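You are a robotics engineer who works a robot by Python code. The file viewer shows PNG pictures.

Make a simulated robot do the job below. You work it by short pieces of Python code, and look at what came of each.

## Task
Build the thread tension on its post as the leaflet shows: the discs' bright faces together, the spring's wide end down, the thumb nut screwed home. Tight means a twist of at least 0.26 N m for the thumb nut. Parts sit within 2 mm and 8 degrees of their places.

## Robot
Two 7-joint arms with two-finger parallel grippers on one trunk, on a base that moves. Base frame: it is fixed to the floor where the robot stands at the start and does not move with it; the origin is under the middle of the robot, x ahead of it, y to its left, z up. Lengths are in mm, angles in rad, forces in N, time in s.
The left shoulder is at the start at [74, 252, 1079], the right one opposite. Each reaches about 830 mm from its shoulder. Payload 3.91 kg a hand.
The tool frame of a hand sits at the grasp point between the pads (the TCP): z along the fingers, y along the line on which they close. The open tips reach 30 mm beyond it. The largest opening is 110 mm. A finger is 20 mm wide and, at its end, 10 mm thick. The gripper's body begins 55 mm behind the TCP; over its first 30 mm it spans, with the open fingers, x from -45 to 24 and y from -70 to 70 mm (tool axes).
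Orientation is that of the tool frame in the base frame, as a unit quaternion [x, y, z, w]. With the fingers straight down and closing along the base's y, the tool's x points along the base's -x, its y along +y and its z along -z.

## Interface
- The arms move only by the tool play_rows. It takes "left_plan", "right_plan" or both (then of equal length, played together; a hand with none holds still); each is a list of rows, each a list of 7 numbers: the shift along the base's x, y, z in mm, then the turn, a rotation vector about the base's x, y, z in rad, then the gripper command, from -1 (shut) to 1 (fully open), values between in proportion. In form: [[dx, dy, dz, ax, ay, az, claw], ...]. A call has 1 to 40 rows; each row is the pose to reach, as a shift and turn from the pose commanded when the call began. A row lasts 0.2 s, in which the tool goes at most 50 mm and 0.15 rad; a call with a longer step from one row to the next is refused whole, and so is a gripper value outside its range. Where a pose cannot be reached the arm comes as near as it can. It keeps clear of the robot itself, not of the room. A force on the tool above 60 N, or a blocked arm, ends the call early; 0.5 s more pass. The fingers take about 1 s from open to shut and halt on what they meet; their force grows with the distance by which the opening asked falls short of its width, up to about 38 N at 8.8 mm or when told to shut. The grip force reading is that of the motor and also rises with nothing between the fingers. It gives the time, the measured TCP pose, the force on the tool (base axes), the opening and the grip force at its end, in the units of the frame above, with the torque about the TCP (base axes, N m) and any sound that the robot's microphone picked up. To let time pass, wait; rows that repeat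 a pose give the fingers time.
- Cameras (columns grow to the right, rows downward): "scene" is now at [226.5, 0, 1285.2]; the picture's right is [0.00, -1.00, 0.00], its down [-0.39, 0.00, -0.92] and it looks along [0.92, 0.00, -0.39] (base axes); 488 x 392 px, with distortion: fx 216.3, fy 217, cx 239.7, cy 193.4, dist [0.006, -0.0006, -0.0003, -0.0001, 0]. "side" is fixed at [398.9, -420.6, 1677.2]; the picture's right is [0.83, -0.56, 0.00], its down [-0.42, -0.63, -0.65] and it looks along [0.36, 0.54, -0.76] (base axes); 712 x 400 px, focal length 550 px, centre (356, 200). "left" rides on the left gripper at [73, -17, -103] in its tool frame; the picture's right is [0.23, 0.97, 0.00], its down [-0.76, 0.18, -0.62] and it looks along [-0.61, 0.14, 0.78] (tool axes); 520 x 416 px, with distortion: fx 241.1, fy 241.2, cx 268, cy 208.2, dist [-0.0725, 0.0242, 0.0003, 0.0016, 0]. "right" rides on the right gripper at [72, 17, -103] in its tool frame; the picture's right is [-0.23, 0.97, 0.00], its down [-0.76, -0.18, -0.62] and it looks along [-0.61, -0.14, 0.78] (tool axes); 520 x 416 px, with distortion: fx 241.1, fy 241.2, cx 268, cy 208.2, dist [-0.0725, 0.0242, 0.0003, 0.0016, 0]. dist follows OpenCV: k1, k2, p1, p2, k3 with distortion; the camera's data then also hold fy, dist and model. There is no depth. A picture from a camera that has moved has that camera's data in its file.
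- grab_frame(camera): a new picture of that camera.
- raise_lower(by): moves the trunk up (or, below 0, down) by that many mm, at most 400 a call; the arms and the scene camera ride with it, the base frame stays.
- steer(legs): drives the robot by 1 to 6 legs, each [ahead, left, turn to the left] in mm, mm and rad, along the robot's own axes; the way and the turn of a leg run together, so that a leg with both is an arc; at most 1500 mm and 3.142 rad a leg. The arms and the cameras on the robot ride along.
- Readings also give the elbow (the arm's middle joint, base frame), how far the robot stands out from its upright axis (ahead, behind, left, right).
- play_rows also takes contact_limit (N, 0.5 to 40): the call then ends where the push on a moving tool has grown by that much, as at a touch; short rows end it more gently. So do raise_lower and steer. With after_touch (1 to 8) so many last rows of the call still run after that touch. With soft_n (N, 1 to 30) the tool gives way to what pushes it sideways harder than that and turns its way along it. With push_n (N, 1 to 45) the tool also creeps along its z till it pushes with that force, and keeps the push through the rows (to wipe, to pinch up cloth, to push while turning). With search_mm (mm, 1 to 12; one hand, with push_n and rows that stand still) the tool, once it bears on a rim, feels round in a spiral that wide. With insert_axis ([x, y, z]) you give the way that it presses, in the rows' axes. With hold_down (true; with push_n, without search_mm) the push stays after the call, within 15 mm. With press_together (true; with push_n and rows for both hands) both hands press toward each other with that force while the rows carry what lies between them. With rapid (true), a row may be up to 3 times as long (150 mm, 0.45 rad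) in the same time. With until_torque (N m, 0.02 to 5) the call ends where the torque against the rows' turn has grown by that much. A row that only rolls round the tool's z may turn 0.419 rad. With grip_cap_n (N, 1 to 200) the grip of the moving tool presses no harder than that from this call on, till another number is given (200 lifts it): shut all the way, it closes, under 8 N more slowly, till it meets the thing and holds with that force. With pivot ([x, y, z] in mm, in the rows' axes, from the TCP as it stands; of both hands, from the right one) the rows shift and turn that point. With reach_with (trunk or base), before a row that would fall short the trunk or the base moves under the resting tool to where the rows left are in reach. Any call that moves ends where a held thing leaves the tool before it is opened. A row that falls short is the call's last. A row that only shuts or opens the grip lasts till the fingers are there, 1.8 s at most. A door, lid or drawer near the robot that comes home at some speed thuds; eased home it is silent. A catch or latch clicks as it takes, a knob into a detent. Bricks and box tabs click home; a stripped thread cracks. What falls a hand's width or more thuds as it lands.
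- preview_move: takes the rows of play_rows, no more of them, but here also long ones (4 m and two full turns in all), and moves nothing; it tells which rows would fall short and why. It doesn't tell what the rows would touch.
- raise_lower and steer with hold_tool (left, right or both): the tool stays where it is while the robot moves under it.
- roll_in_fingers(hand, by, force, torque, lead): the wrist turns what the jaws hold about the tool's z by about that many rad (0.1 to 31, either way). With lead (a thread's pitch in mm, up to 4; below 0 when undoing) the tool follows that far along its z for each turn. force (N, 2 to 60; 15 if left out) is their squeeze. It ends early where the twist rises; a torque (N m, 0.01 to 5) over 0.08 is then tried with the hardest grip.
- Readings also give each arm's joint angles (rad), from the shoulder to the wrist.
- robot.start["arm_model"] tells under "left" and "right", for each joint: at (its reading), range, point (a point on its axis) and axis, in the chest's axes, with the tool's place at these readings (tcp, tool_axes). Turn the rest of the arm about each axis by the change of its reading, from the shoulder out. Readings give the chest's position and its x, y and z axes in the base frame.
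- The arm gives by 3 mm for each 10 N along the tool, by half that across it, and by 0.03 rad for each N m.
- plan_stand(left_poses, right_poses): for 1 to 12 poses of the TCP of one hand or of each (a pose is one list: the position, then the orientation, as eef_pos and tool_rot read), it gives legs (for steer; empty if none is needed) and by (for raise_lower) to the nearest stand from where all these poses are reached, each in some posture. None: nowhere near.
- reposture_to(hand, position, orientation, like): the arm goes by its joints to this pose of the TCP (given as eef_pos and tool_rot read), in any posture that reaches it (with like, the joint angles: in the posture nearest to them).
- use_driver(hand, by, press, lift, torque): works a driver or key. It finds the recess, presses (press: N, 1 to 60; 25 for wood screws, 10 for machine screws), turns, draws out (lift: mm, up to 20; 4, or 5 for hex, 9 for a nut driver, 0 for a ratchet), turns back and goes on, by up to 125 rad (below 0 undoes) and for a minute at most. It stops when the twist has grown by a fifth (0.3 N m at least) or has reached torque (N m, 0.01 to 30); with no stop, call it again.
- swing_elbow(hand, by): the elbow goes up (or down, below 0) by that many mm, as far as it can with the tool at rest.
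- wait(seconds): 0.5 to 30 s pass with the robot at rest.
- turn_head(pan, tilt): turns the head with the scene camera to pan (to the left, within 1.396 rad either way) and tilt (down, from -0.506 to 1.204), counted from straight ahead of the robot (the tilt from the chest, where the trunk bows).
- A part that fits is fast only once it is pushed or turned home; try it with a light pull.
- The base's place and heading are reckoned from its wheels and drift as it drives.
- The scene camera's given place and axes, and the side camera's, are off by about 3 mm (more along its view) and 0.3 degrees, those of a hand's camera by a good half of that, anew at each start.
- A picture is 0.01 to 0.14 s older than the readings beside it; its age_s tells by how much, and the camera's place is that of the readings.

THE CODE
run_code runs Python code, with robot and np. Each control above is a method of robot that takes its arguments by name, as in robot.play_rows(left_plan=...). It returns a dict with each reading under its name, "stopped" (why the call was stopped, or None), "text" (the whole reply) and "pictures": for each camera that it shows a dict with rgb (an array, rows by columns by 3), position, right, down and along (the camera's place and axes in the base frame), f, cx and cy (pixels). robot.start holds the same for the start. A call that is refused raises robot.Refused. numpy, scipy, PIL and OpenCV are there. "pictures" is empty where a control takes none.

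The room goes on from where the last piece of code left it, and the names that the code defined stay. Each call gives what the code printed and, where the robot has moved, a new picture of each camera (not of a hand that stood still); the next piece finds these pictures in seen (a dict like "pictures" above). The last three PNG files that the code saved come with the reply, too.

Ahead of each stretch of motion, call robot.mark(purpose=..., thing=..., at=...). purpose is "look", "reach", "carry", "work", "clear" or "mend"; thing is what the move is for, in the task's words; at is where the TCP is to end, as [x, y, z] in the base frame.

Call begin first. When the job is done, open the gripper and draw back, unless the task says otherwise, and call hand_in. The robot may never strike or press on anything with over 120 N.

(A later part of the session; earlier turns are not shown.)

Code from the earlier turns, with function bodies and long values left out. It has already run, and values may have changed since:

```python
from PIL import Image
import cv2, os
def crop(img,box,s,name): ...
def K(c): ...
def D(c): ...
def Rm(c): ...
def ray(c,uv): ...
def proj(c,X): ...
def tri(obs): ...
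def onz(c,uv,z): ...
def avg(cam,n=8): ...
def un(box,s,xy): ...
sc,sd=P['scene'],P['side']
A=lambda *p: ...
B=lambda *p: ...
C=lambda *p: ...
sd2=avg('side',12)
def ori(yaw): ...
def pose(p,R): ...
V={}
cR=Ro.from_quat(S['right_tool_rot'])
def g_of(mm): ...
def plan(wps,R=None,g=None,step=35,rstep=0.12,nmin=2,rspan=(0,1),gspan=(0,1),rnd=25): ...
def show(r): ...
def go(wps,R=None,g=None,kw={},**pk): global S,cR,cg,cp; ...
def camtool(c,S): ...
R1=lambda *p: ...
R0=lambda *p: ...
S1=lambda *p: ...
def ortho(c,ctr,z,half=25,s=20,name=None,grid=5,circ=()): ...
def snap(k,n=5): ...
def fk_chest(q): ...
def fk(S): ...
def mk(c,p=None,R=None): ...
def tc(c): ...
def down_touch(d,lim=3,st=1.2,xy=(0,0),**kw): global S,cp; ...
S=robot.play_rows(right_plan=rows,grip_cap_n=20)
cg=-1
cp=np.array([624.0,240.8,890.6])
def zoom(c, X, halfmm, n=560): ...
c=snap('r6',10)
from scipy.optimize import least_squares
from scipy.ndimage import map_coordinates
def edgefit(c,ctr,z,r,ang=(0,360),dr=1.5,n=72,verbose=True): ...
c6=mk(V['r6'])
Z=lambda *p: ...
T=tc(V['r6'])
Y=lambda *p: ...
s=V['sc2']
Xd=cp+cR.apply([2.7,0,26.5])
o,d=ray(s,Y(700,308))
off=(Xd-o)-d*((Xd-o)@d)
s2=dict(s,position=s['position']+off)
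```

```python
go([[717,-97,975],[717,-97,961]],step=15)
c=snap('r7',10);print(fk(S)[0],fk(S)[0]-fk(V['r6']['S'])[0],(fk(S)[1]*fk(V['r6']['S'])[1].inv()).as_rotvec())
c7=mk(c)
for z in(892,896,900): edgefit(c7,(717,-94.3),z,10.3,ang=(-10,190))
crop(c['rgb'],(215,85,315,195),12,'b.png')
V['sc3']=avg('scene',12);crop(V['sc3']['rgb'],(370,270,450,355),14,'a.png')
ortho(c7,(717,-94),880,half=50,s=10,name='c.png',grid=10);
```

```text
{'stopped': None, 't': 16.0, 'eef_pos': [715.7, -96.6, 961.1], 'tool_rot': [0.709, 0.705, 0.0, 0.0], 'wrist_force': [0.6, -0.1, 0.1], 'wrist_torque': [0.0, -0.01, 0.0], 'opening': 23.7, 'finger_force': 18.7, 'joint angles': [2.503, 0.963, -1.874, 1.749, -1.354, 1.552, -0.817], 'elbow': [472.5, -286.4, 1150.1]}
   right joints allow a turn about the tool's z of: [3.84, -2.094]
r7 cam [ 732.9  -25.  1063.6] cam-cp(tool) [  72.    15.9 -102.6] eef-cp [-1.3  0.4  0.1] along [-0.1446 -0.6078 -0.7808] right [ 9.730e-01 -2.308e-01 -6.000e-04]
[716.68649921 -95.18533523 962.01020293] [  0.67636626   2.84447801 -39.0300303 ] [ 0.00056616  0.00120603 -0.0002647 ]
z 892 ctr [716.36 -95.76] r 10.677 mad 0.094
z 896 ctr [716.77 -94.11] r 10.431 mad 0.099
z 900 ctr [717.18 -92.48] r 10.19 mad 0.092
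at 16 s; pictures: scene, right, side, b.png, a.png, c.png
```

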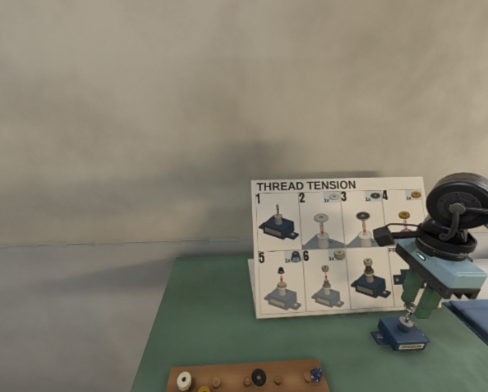

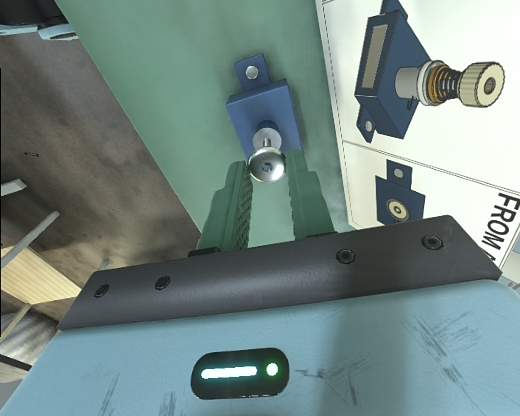

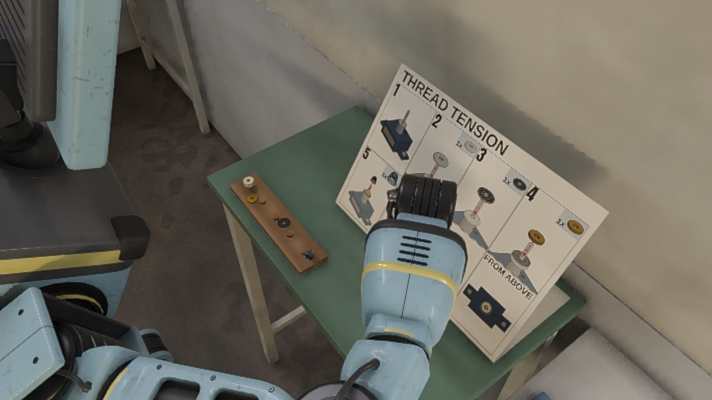

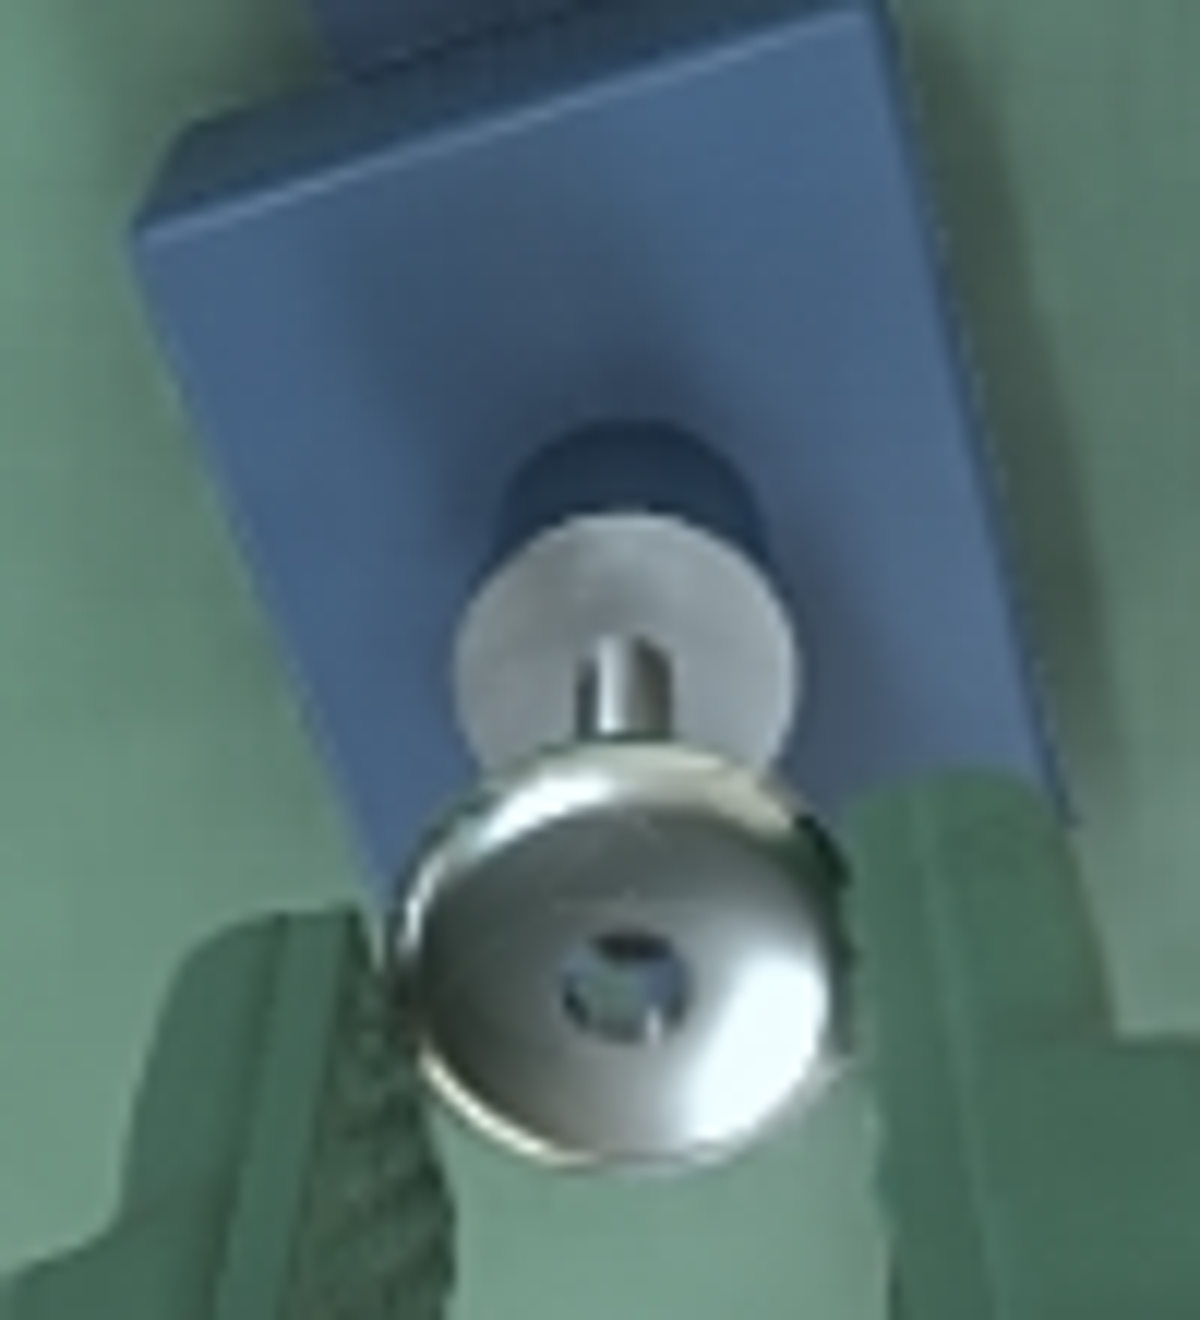

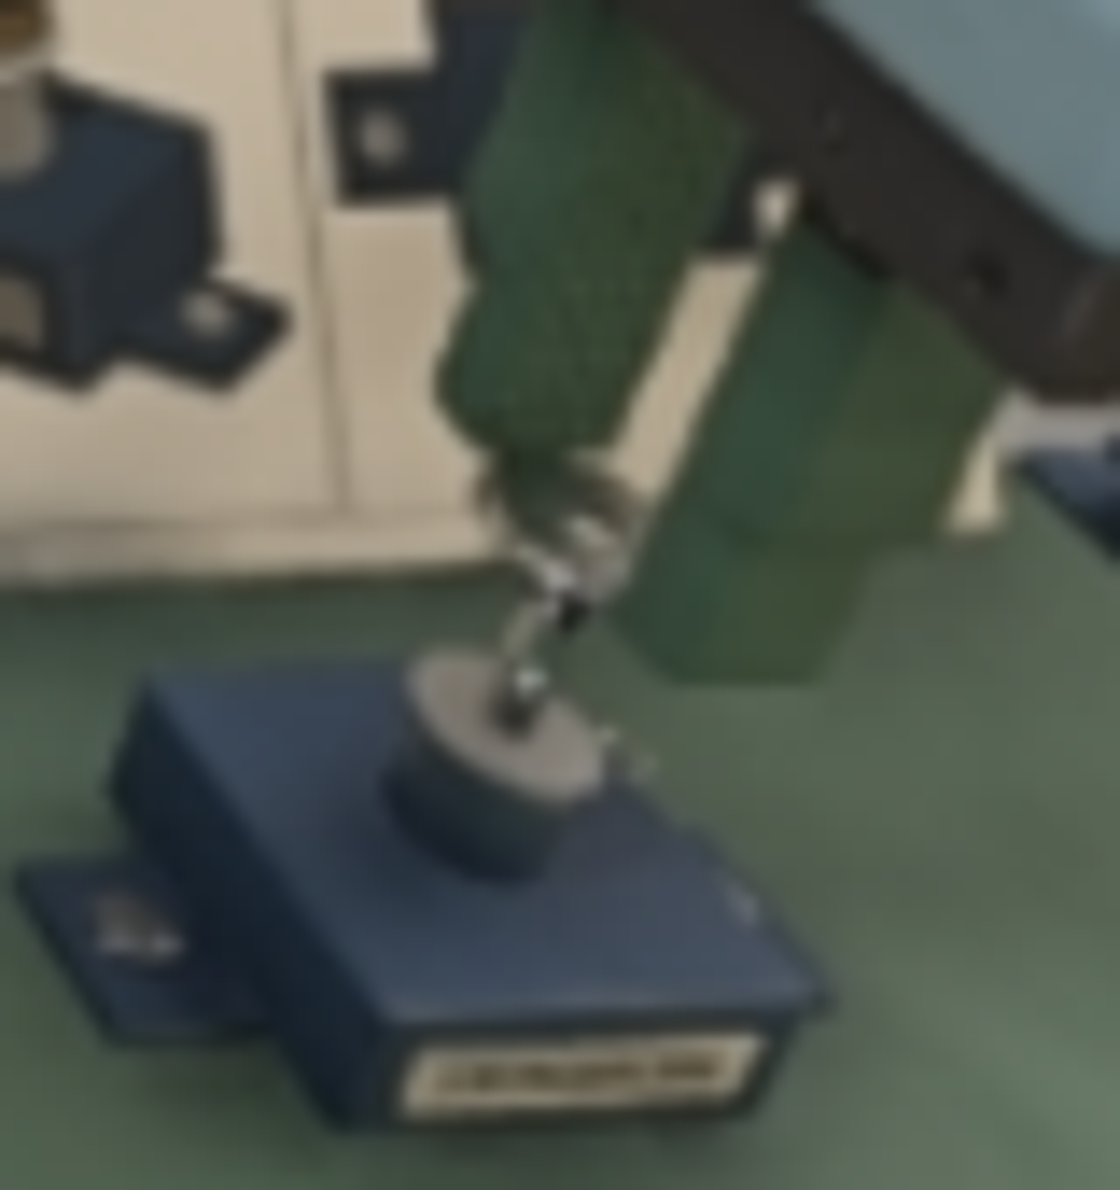

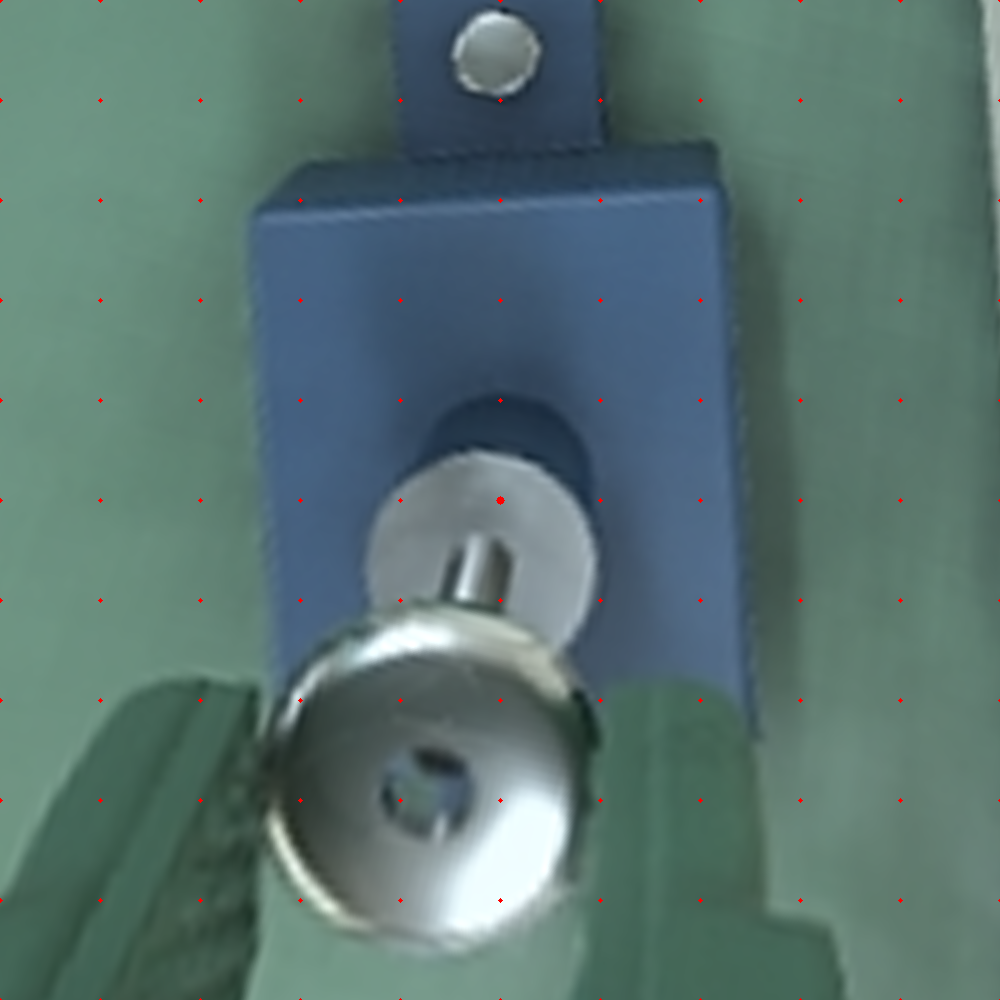

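```python
def down_prof(zs,lim=2.5,xy=(0,0),**kw):
    global cp,S
    rows=[[xy[0],xy[1],-float(z),0,0,0,cg] for z in zs]
    f0=fk(S)[0]
    r=robot.play_rows(right_plan=rows,contact_limit=lim,**kw);S=r;show(r)
    df=fk(S)[0]-f0; print('fk moved',df.round(2),'fk',fk(S)[0].round(2))
    cp=cp+([xy[0],xy[1],df[2]] if r['stopped'] else [xy[0],xy[1],-zs[-1]]); print('cp',cp.round(2))
    return r
down_prof(list(np.arange(1,13,1.0))+list(np.arange(14.5,31,2.5))+list(np.arange(31,38.1,1)),lim=2.5,xy=(-0.2,0.2))
c=snap('r8',8)
crop(c['rgb'],(215,85,315,195),12,'b.png')
```

```text
{'stopped': "stopped in row 27 (right hand): the force on the tool changed by as much as was asked; the commanded pose now lies on the row's line, as far along as the tool got", 't': 22.1, 'eef_pos': [716.5, -96.5, 927.9], 'tool_rot': [0.709, 0.705, 0.0, 0.001], 'wrist_force': [0.3, -0.3, 0.3], 'wrist_torque': [-0.02, 0.0, 0.01], 'opening': 23.7, 'finger_force': 18.5, 'joint angles': [2.438, 0.972, -1.887, 1.766, -1.405, 1.489, -0.808], 'elbow': [473.7, -287.2, 1136.3]}
   right joints allow a turn about the tool's z of: [3.84, -2.094]
   stopped in row 27 (right hand): the force on the tool changed by as much as was asked; the commanded pose now lies on the row's line, as far along as the tool got
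fk moved [  0.7   -0.53 -34.54] fk [717.38 -95.72 927.47]
cp [716.8  -96.8  926.46]
r8 cam [ 735.7  -24.  1031.3] cam-cp(tool) [  72.8    18.9  -104.84] eef-cp [-0.3   0.3   1.44] along [-0.1418 -0.606  -0.7827] right [ 0.9732 -0.2301  0.0018]
at 22 s; pictures: scene, right, side, b.png
```

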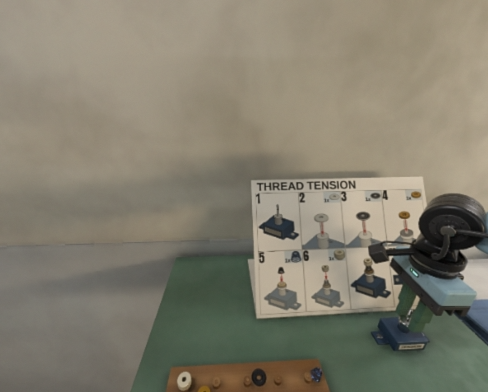

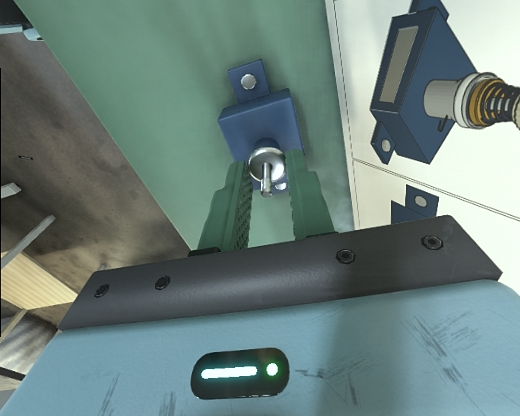

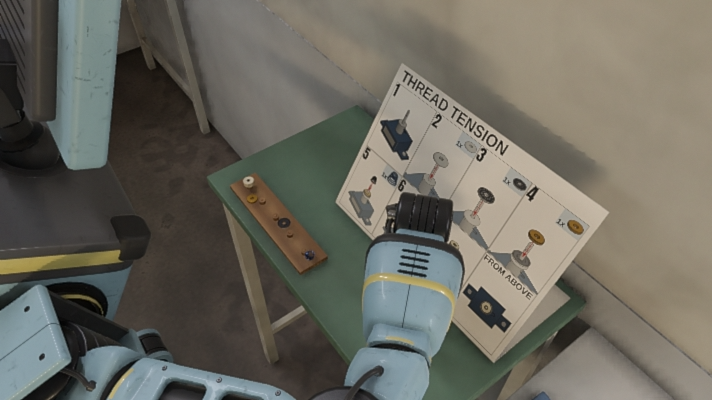

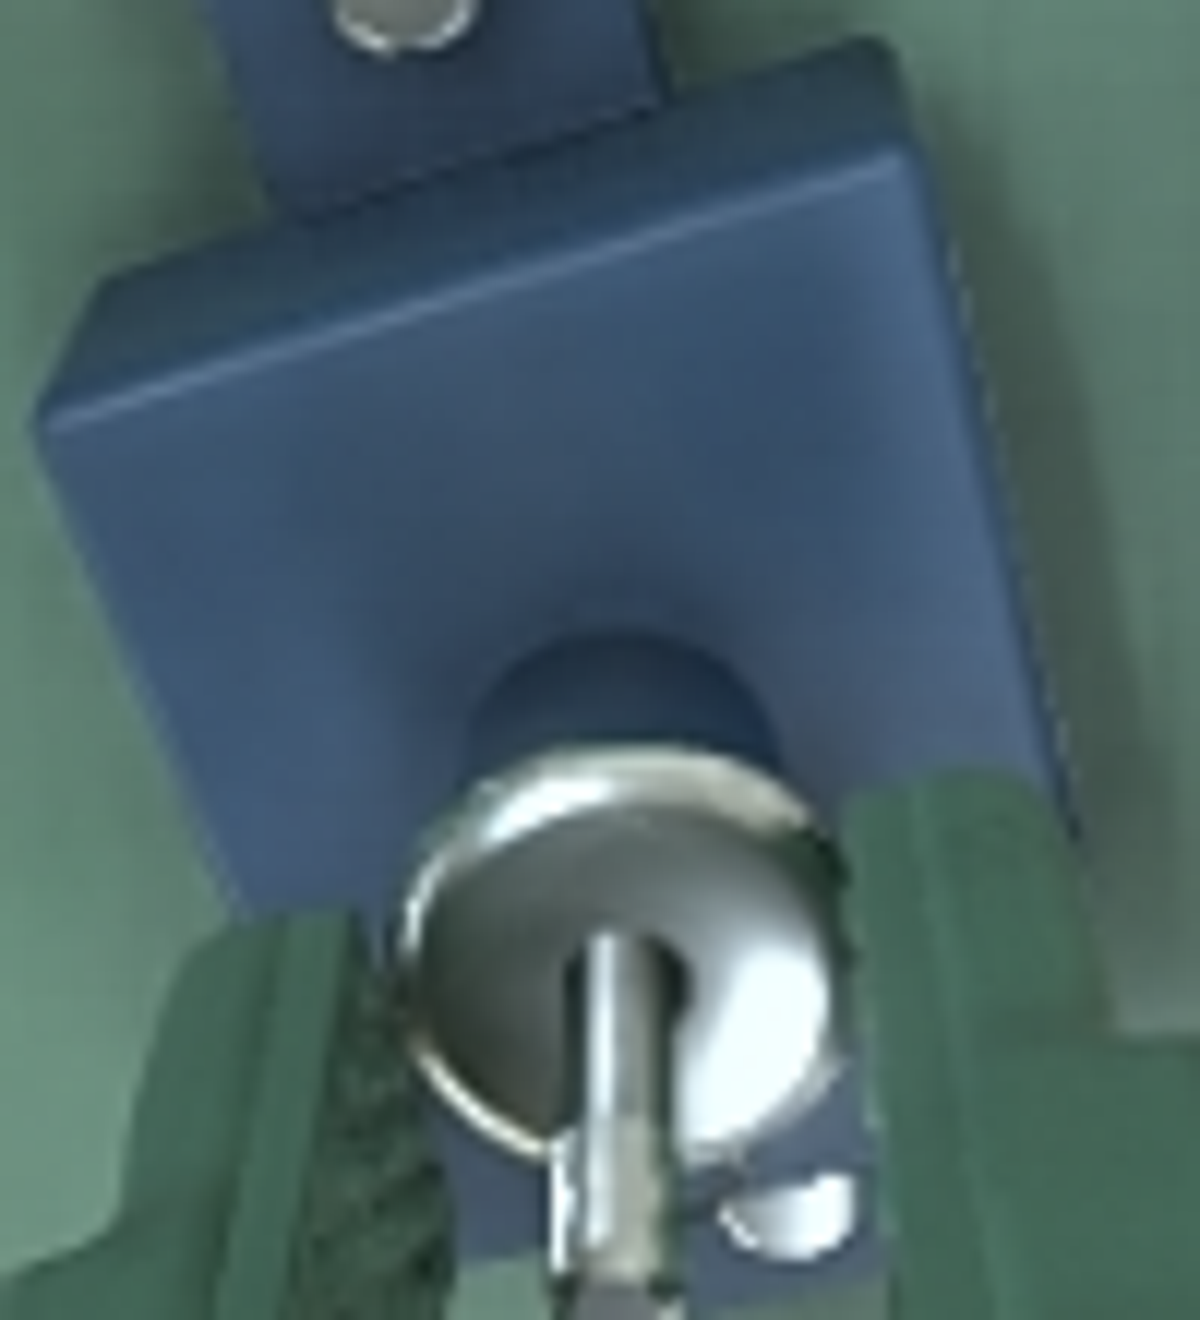

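```python
robot.mark(purpose='clear',thing='first disc (bright face up)',at=[716.8,-96.8,926.5])
cg=g_of(34);S=robot.play_rows(right_plan=[[0,0,0,0,0,0,cg]]);show(S)
c=snap('r9',16)
crop(c['rgb'],(243,143,293,203),20,'b.png')
ortho(mk(c),(716.8,-94.1),927,half=8,s=60,name='a.png',grid=0);
```

```text
{'stopped': None, 't': 22.6, 'eef_pos': [716.6, -96.5, 927.9], 'tool_rot': [0.709, 0.705, 0.0, 0.001], 'wrist_force': [0.3, 0.0, 1.0], 'mean force': [-0.07, -0.13, -0.12], 'wrist_torque': [0.02, 0.0, 0.03], 'opening': 33.6, 'finger_force': 0.1, 'joint angles': [2.438, 0.972, -1.887, 1.766, -1.405, 1.489, -0.808], 'elbow': [473.7, -287.2, 1136.3]}
   right joints allow a turn about the tool's z of: [3.84, -2.094]
r9 cam [ 735.7  -24.  1031.3] cam-cp(tool) [  72.8    18.9  -104.84] eef-cp [-0.2   0.3   1.44] along [-0.1418 -0.606  -0.7827] right [ 0.9732 -0.2302  0.0017]
at 23 s; pictures: scene, right, side, b.png, a.png
```

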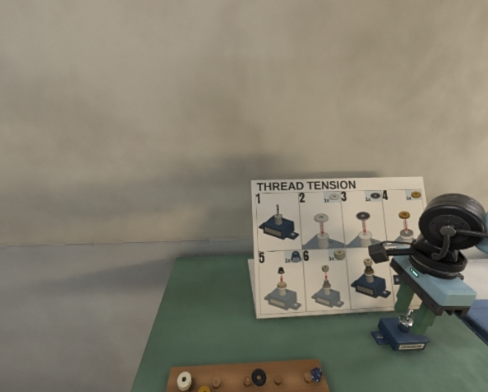

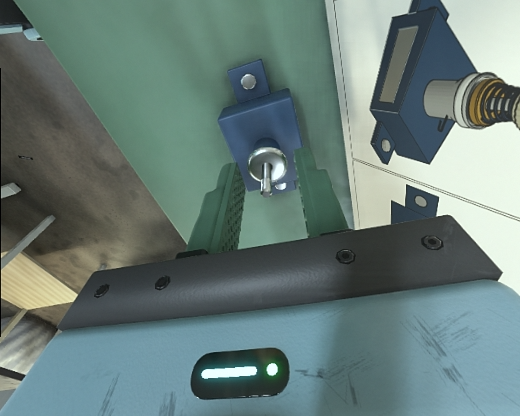

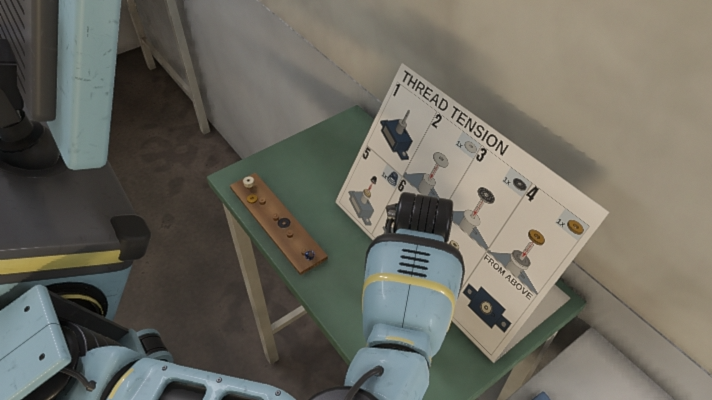

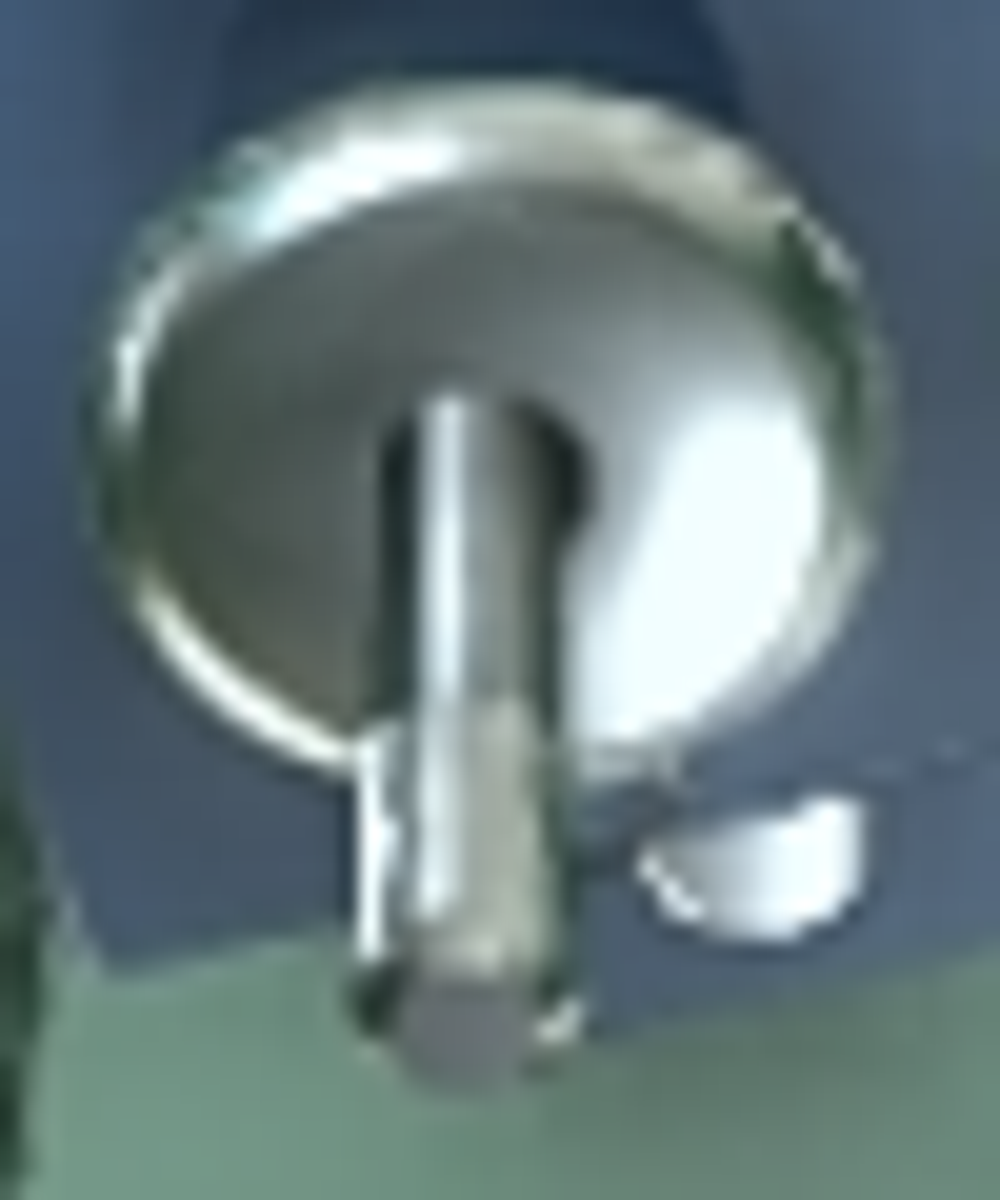

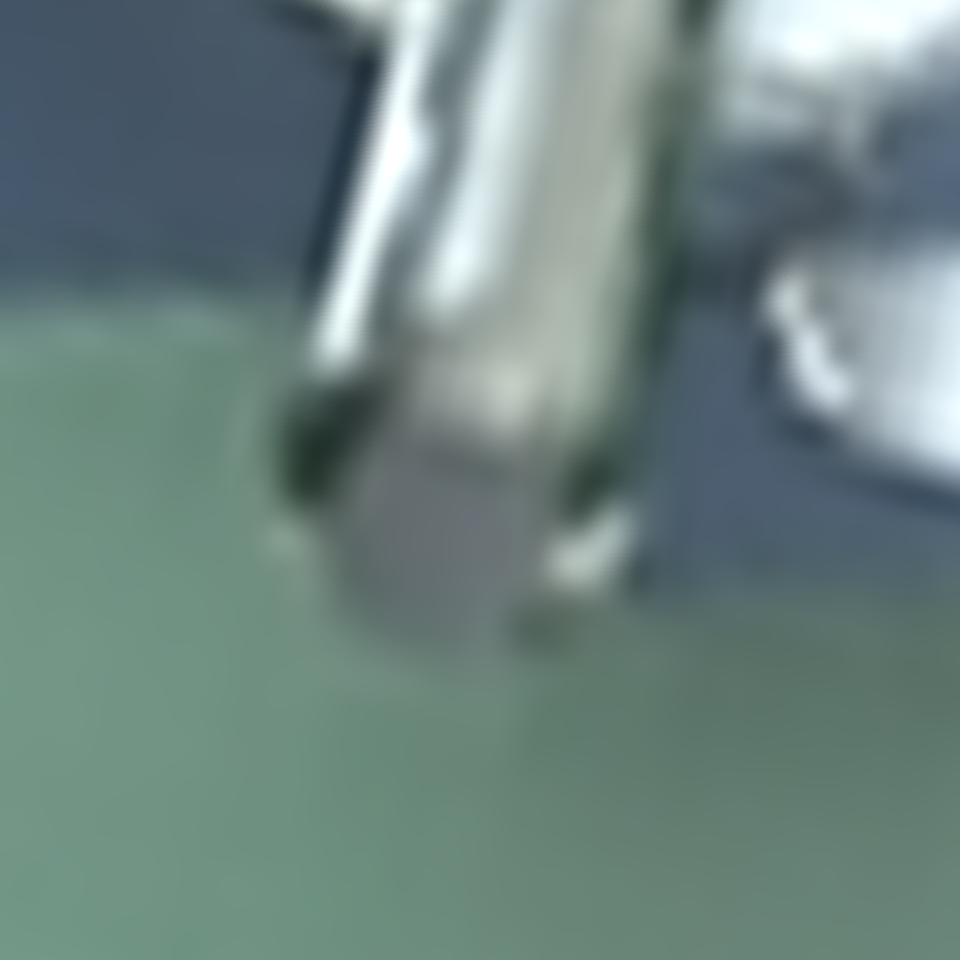

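```python
ims=[]
for k in('r1','r2','r3','r4'):
    c=mk(V[k]); ctr,r=edgefit(c,(618,280),864,10.3,ang=(150,330),dr=1.5)
    ims.append(ortho(c,ctr,864,half=12,s=25,grid=0))
Image.fromarray(np.vstack([np.hstack(ims[:2]),np.hstack(ims[2:])])).save('a.png')
# leaflet rectified
BL=np.array([758.7,192,850.3]);BR=np.array([786.9,-231.1,853.]);TR=np.array([936.8,-219.6,1115.6])
eu=(BR-BL)/np.linalg.norm(BR-BL);ev=(TR-BR)/np.linalg.norm(TR-BR)
def leaf(c,u0,u1,v0,v1,s,off=(0,0,0)):
    U,W=np.meshgrid(np.arange(u0,u1,1/s),np.arange(v1,v0,-1/s));X=BL+off+U.ravel()[:,None]*eu+W.ravel()[:,None]*ev
    uv=proj(c,X).reshape(*U.shape,2).astype(np.float32);return cv2.remap(c['rgb'],uv[...,0],uv[...,1],cv2.INTER_CUBIC)
Image.fromarray(leaf(sd2,0,425,130,280,3.6)).save('b.png')
Image.fromarray(leaf(mk(V['r5']),0,215,0,150,6,(-5,-5,3))).save('c.png')
```

```text
z 864 ctr [617.69 279.46] r 9.991 mad 0.159
z 864 ctr [617.76 280.16] r 9.862 mad 0.104
z 864 ctr [617.36 280.36] r 9.905 mad 0.122
z 864 ctr [616.95 281.18] r 10.348 mad 0.101
at 23 s; pictures: a.png, b.png, c.png
```

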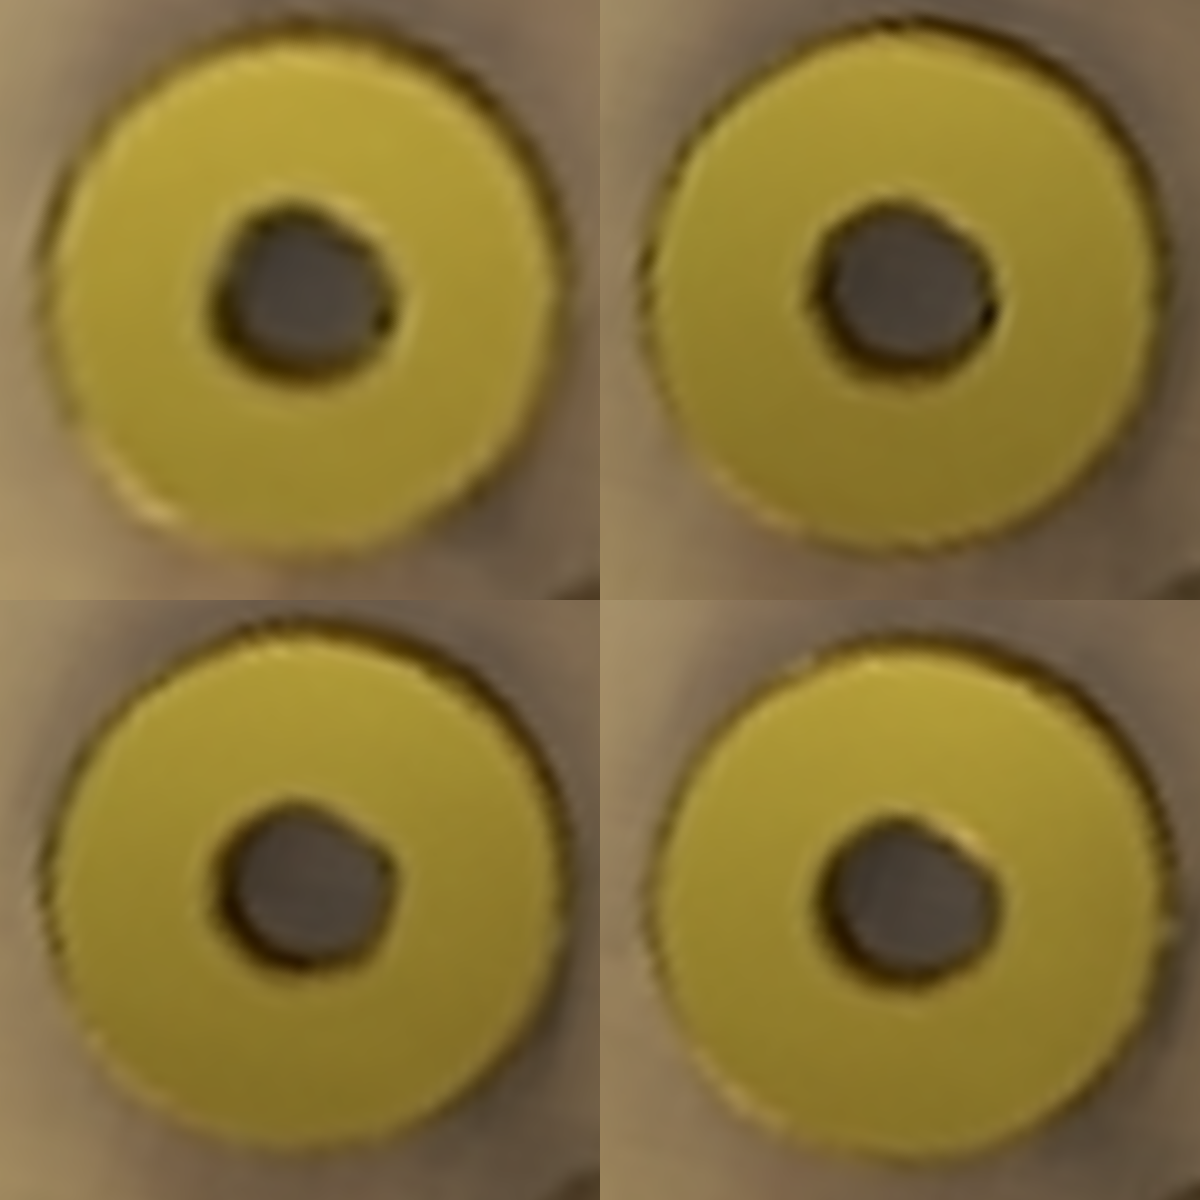

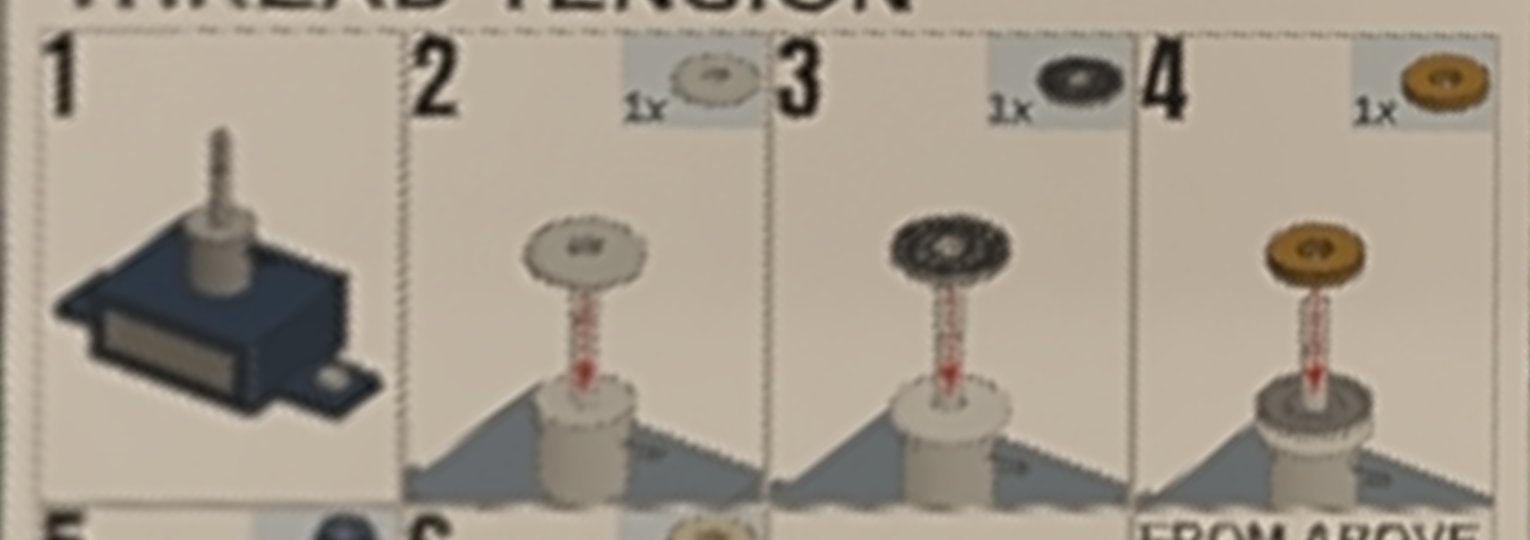

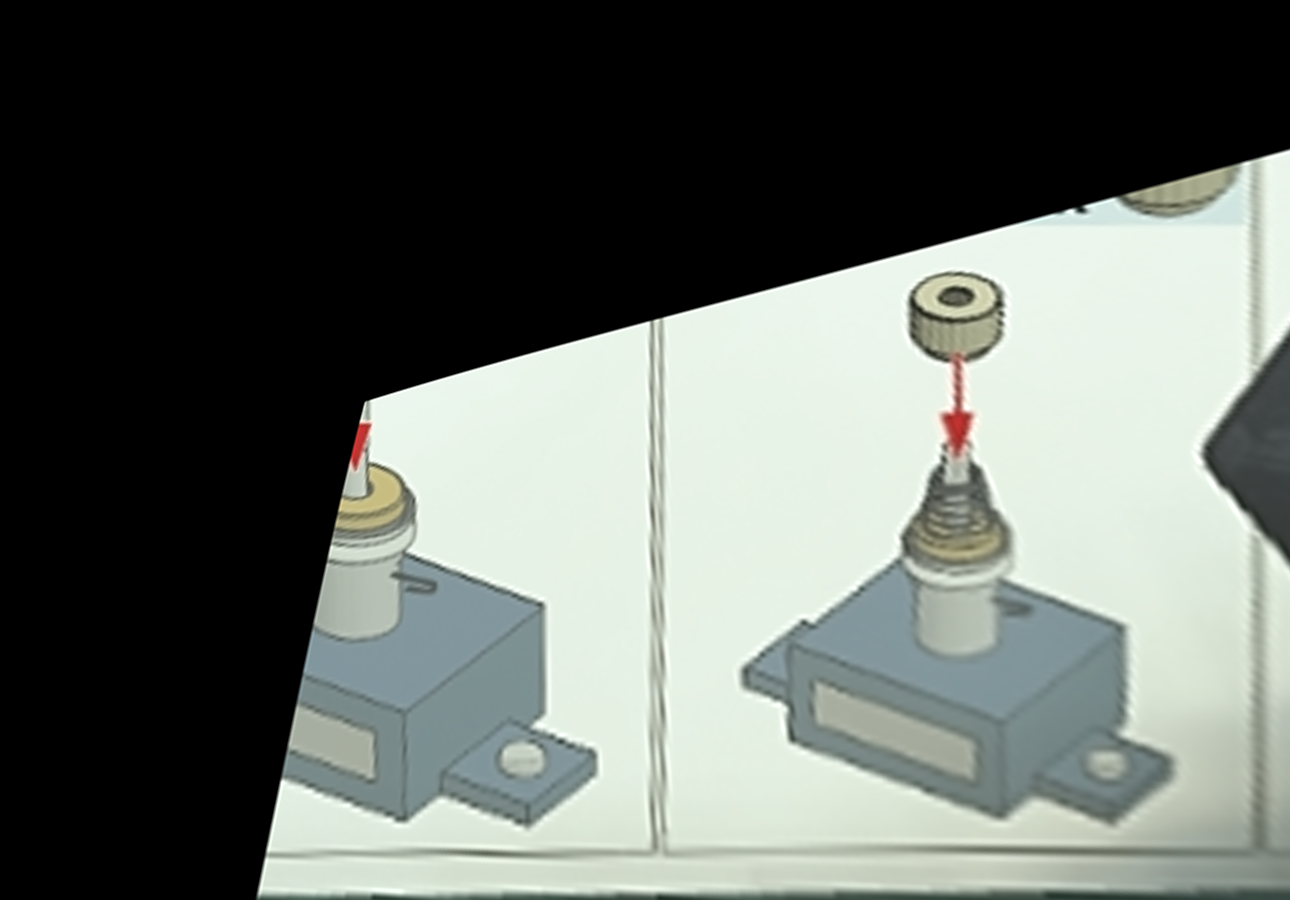

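```python
print(onz(mk(V['r1']),R1(661,756),863.5),onz(mk(V['r1']),R1(536,575),863.5))
robot.mark(purpose='reach',thing='second disc (bright face down)',at=[641,192,890.5])
go([[716.8,-96.8,978],[641,191.5,935],[641,191.5,898]],step=42,rnd=20)
c=snap('d1',8);print(fk(S)[0])
crop(c['rgb'],(200,115,340,215),10,'b.png')
edgefit(mk(c),(641,192),863.5,12)
ortho(mk(c),(641,192),863.5,half=20,s=24,name='a.png');
```

```text
[640.93108647 192.28514474 863.5       ] [623.26709982 242.1336106  863.5       ]
{'stopped': None, 't': 25.5, 'eef_pos': [640.8, 191.3, 897.7], 'tool_rot': [0.709, 0.705, 0.0, 0.001], 'wrist_force': [0.6, -1.0, 0.7], 'wrist_torque': [0.0, -0.02, -0.01], 'opening': 33.6, 'finger_force': 0.1, 'joint angles': [2.379, 0.319, -1.84, 1.864, -1.381, 1.328, -0.08], 'elbow': [586.8, -101.5, 1156.1]}
   right joints allow a turn about the tool's z of: [3.491, -2.793]
d1 cam [ 657.8  263.8 1000.8] cam-cp(tool) [  72.3   16.8 -102.8] eef-cp [-0.2 -0.2 -0.3] along [-0.1425 -0.6077 -0.7813] right [ 0.973  -0.2308  0.002 ]
[641.33375124 192.35210325 897.10321875]
z 863.5 ctr [641.35 192.59] r 12.452 mad 0.124
at 25 s; pictures: scene, right, side, b.png, a.png
```

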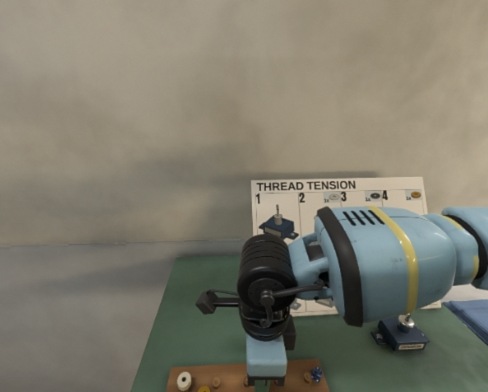

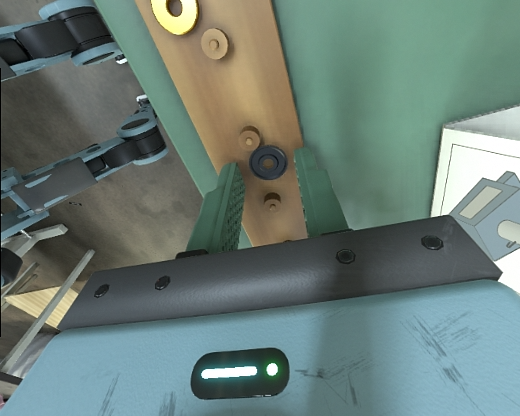

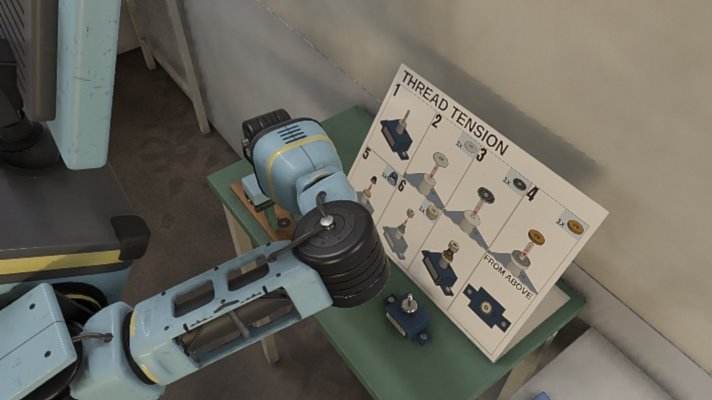

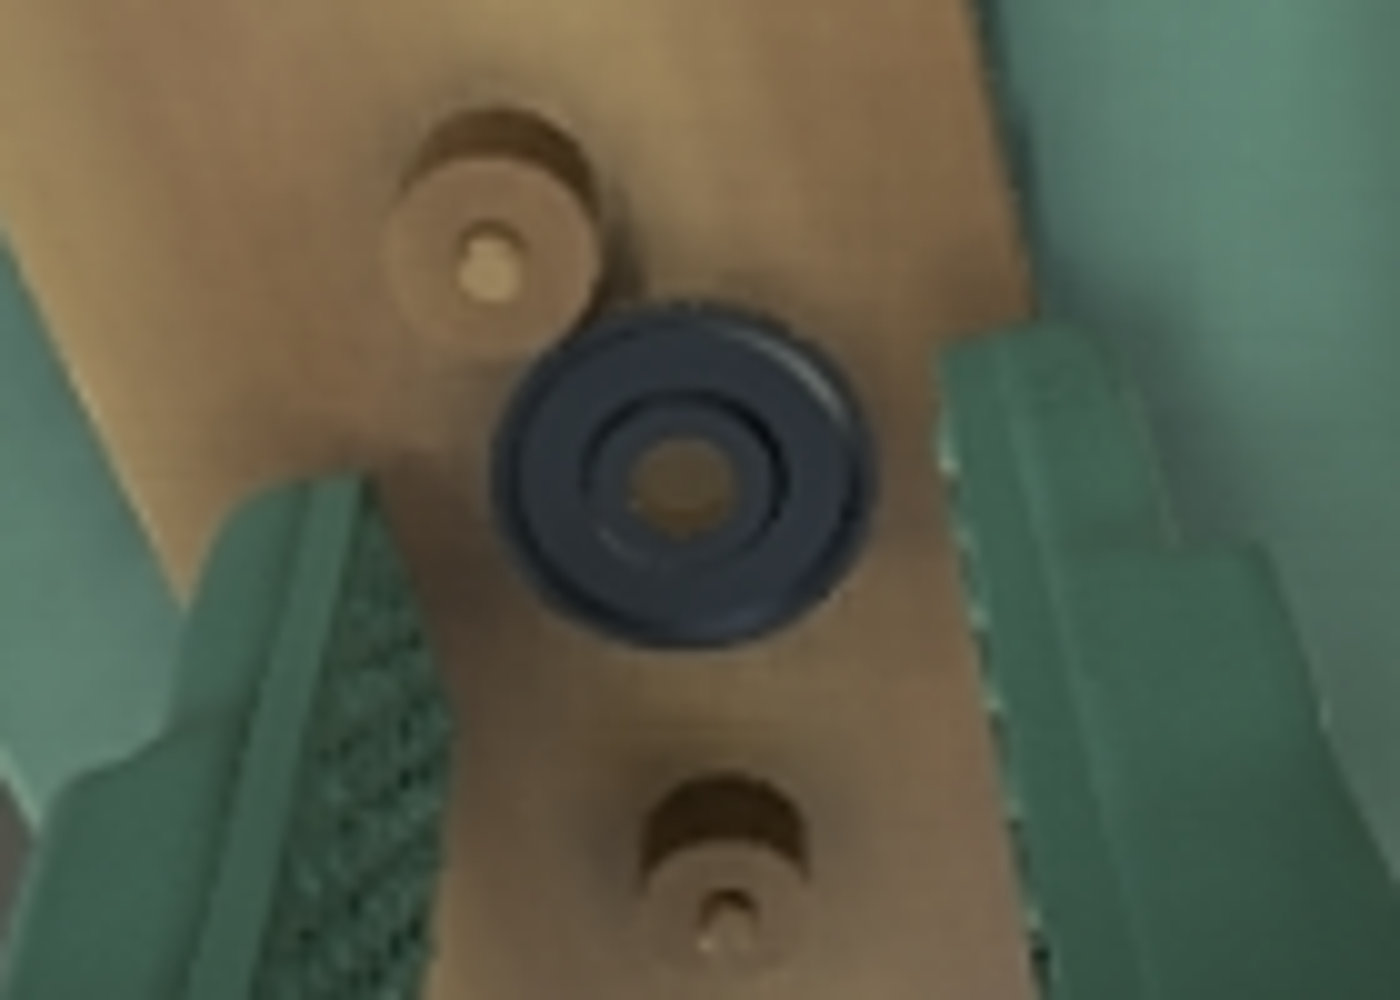

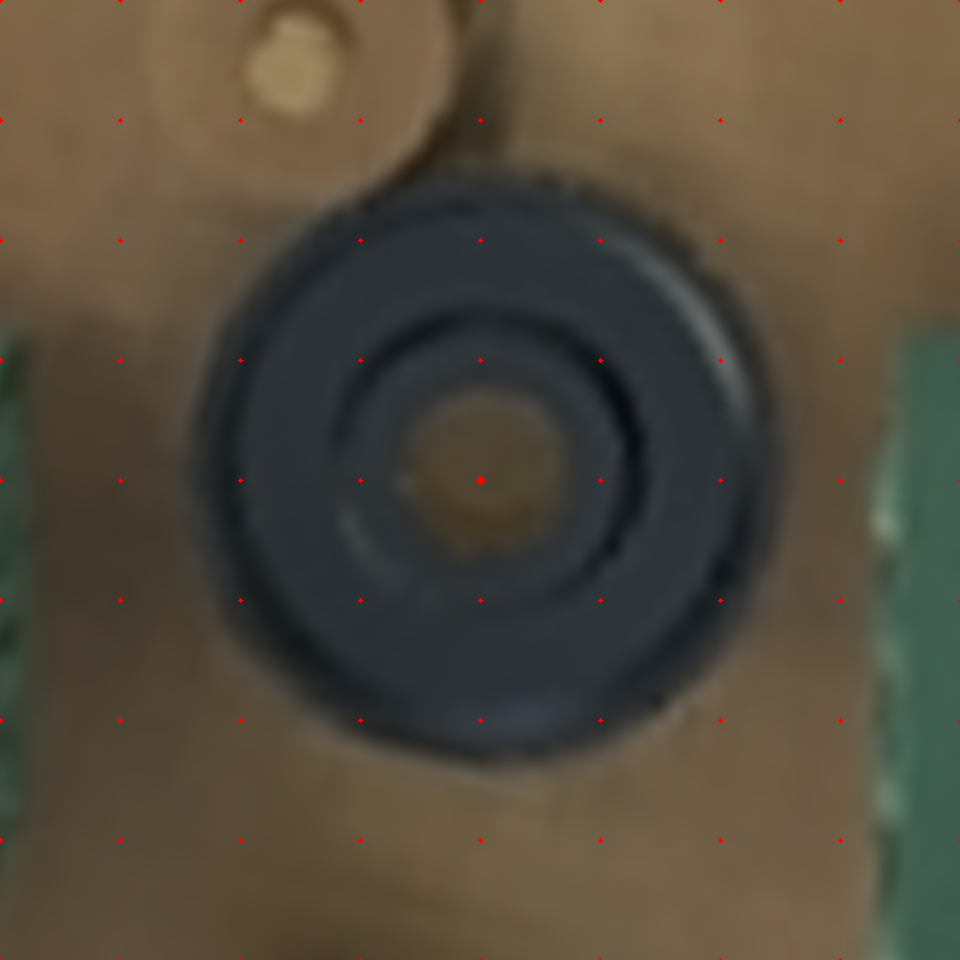

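```python
down_prof([2,4,5.5,6.5,7.1],lim=2.5,xy=(0.3,0.5))
cg=-1;S=robot.play_rows(right_plan=[[0,0,0,0,0,0,-1]],grip_cap_n=20);show(S)
c=snap('d2',8)
crop(c['rgb'],(200,115,340,215),10,'b.png')
```

```text
{'stopped': None, 't': 26.9, 'eef_pos': [641.0, 191.1, 889.8], 'tool_rot': [0.709, 0.705, 0.0, 0.001], 'wrist_force': [0.5, -0.2, 0.5], 'wrist_torque': [-0.01, 0.04, 0.01], 'opening': 33.5, 'finger_force': 0.1, 'joint angles': [2.367, 0.318, -1.848, 1.866, -1.395, 1.318, -0.075], 'elbow': [588.8, -104.9, 1151.4]}
   right joints allow a turn about the tool's z of: [3.491, -2.793]
fk moved [-0.45 -0.07 -7.16] fk [640.88 192.29 889.95]
cp [641.3 192.  890.9]
{'stopped': None, 't': 27.9, 'eef_pos': [640.7, 191.1, 889.8], 'tool_rot': [0.709, 0.705, 0.0, 0.001], 'wrist_force': [-0.3, 0.4, -0.6], 'mean force': [-0.17, 0.12, 0.09], 'wrist_torque': [-0.02, 0.01, 0.03], 'opening': 24.0, 'finger_force': 17.1, 'joint angles': [2.367, 0.318, -1.847, 1.866, -1.395, 1.318, -0.075], 'elbow': [588.8, -104.9, 1151.4]}
   right joints allow a turn about the tool's z of: [3.491, -2.793]
d2 cam [657.4 265.6 993.8] cam-cp(tool) [  73.6   16.1 -102.9] eef-cp [-0.6 -0.9 -1.1] along [-0.1435 -0.6073 -0.7814] right [ 9.730e-01 -2.306e-01  6.000e-04]
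at 28 s; pictures: scene, right, side, b.png
```

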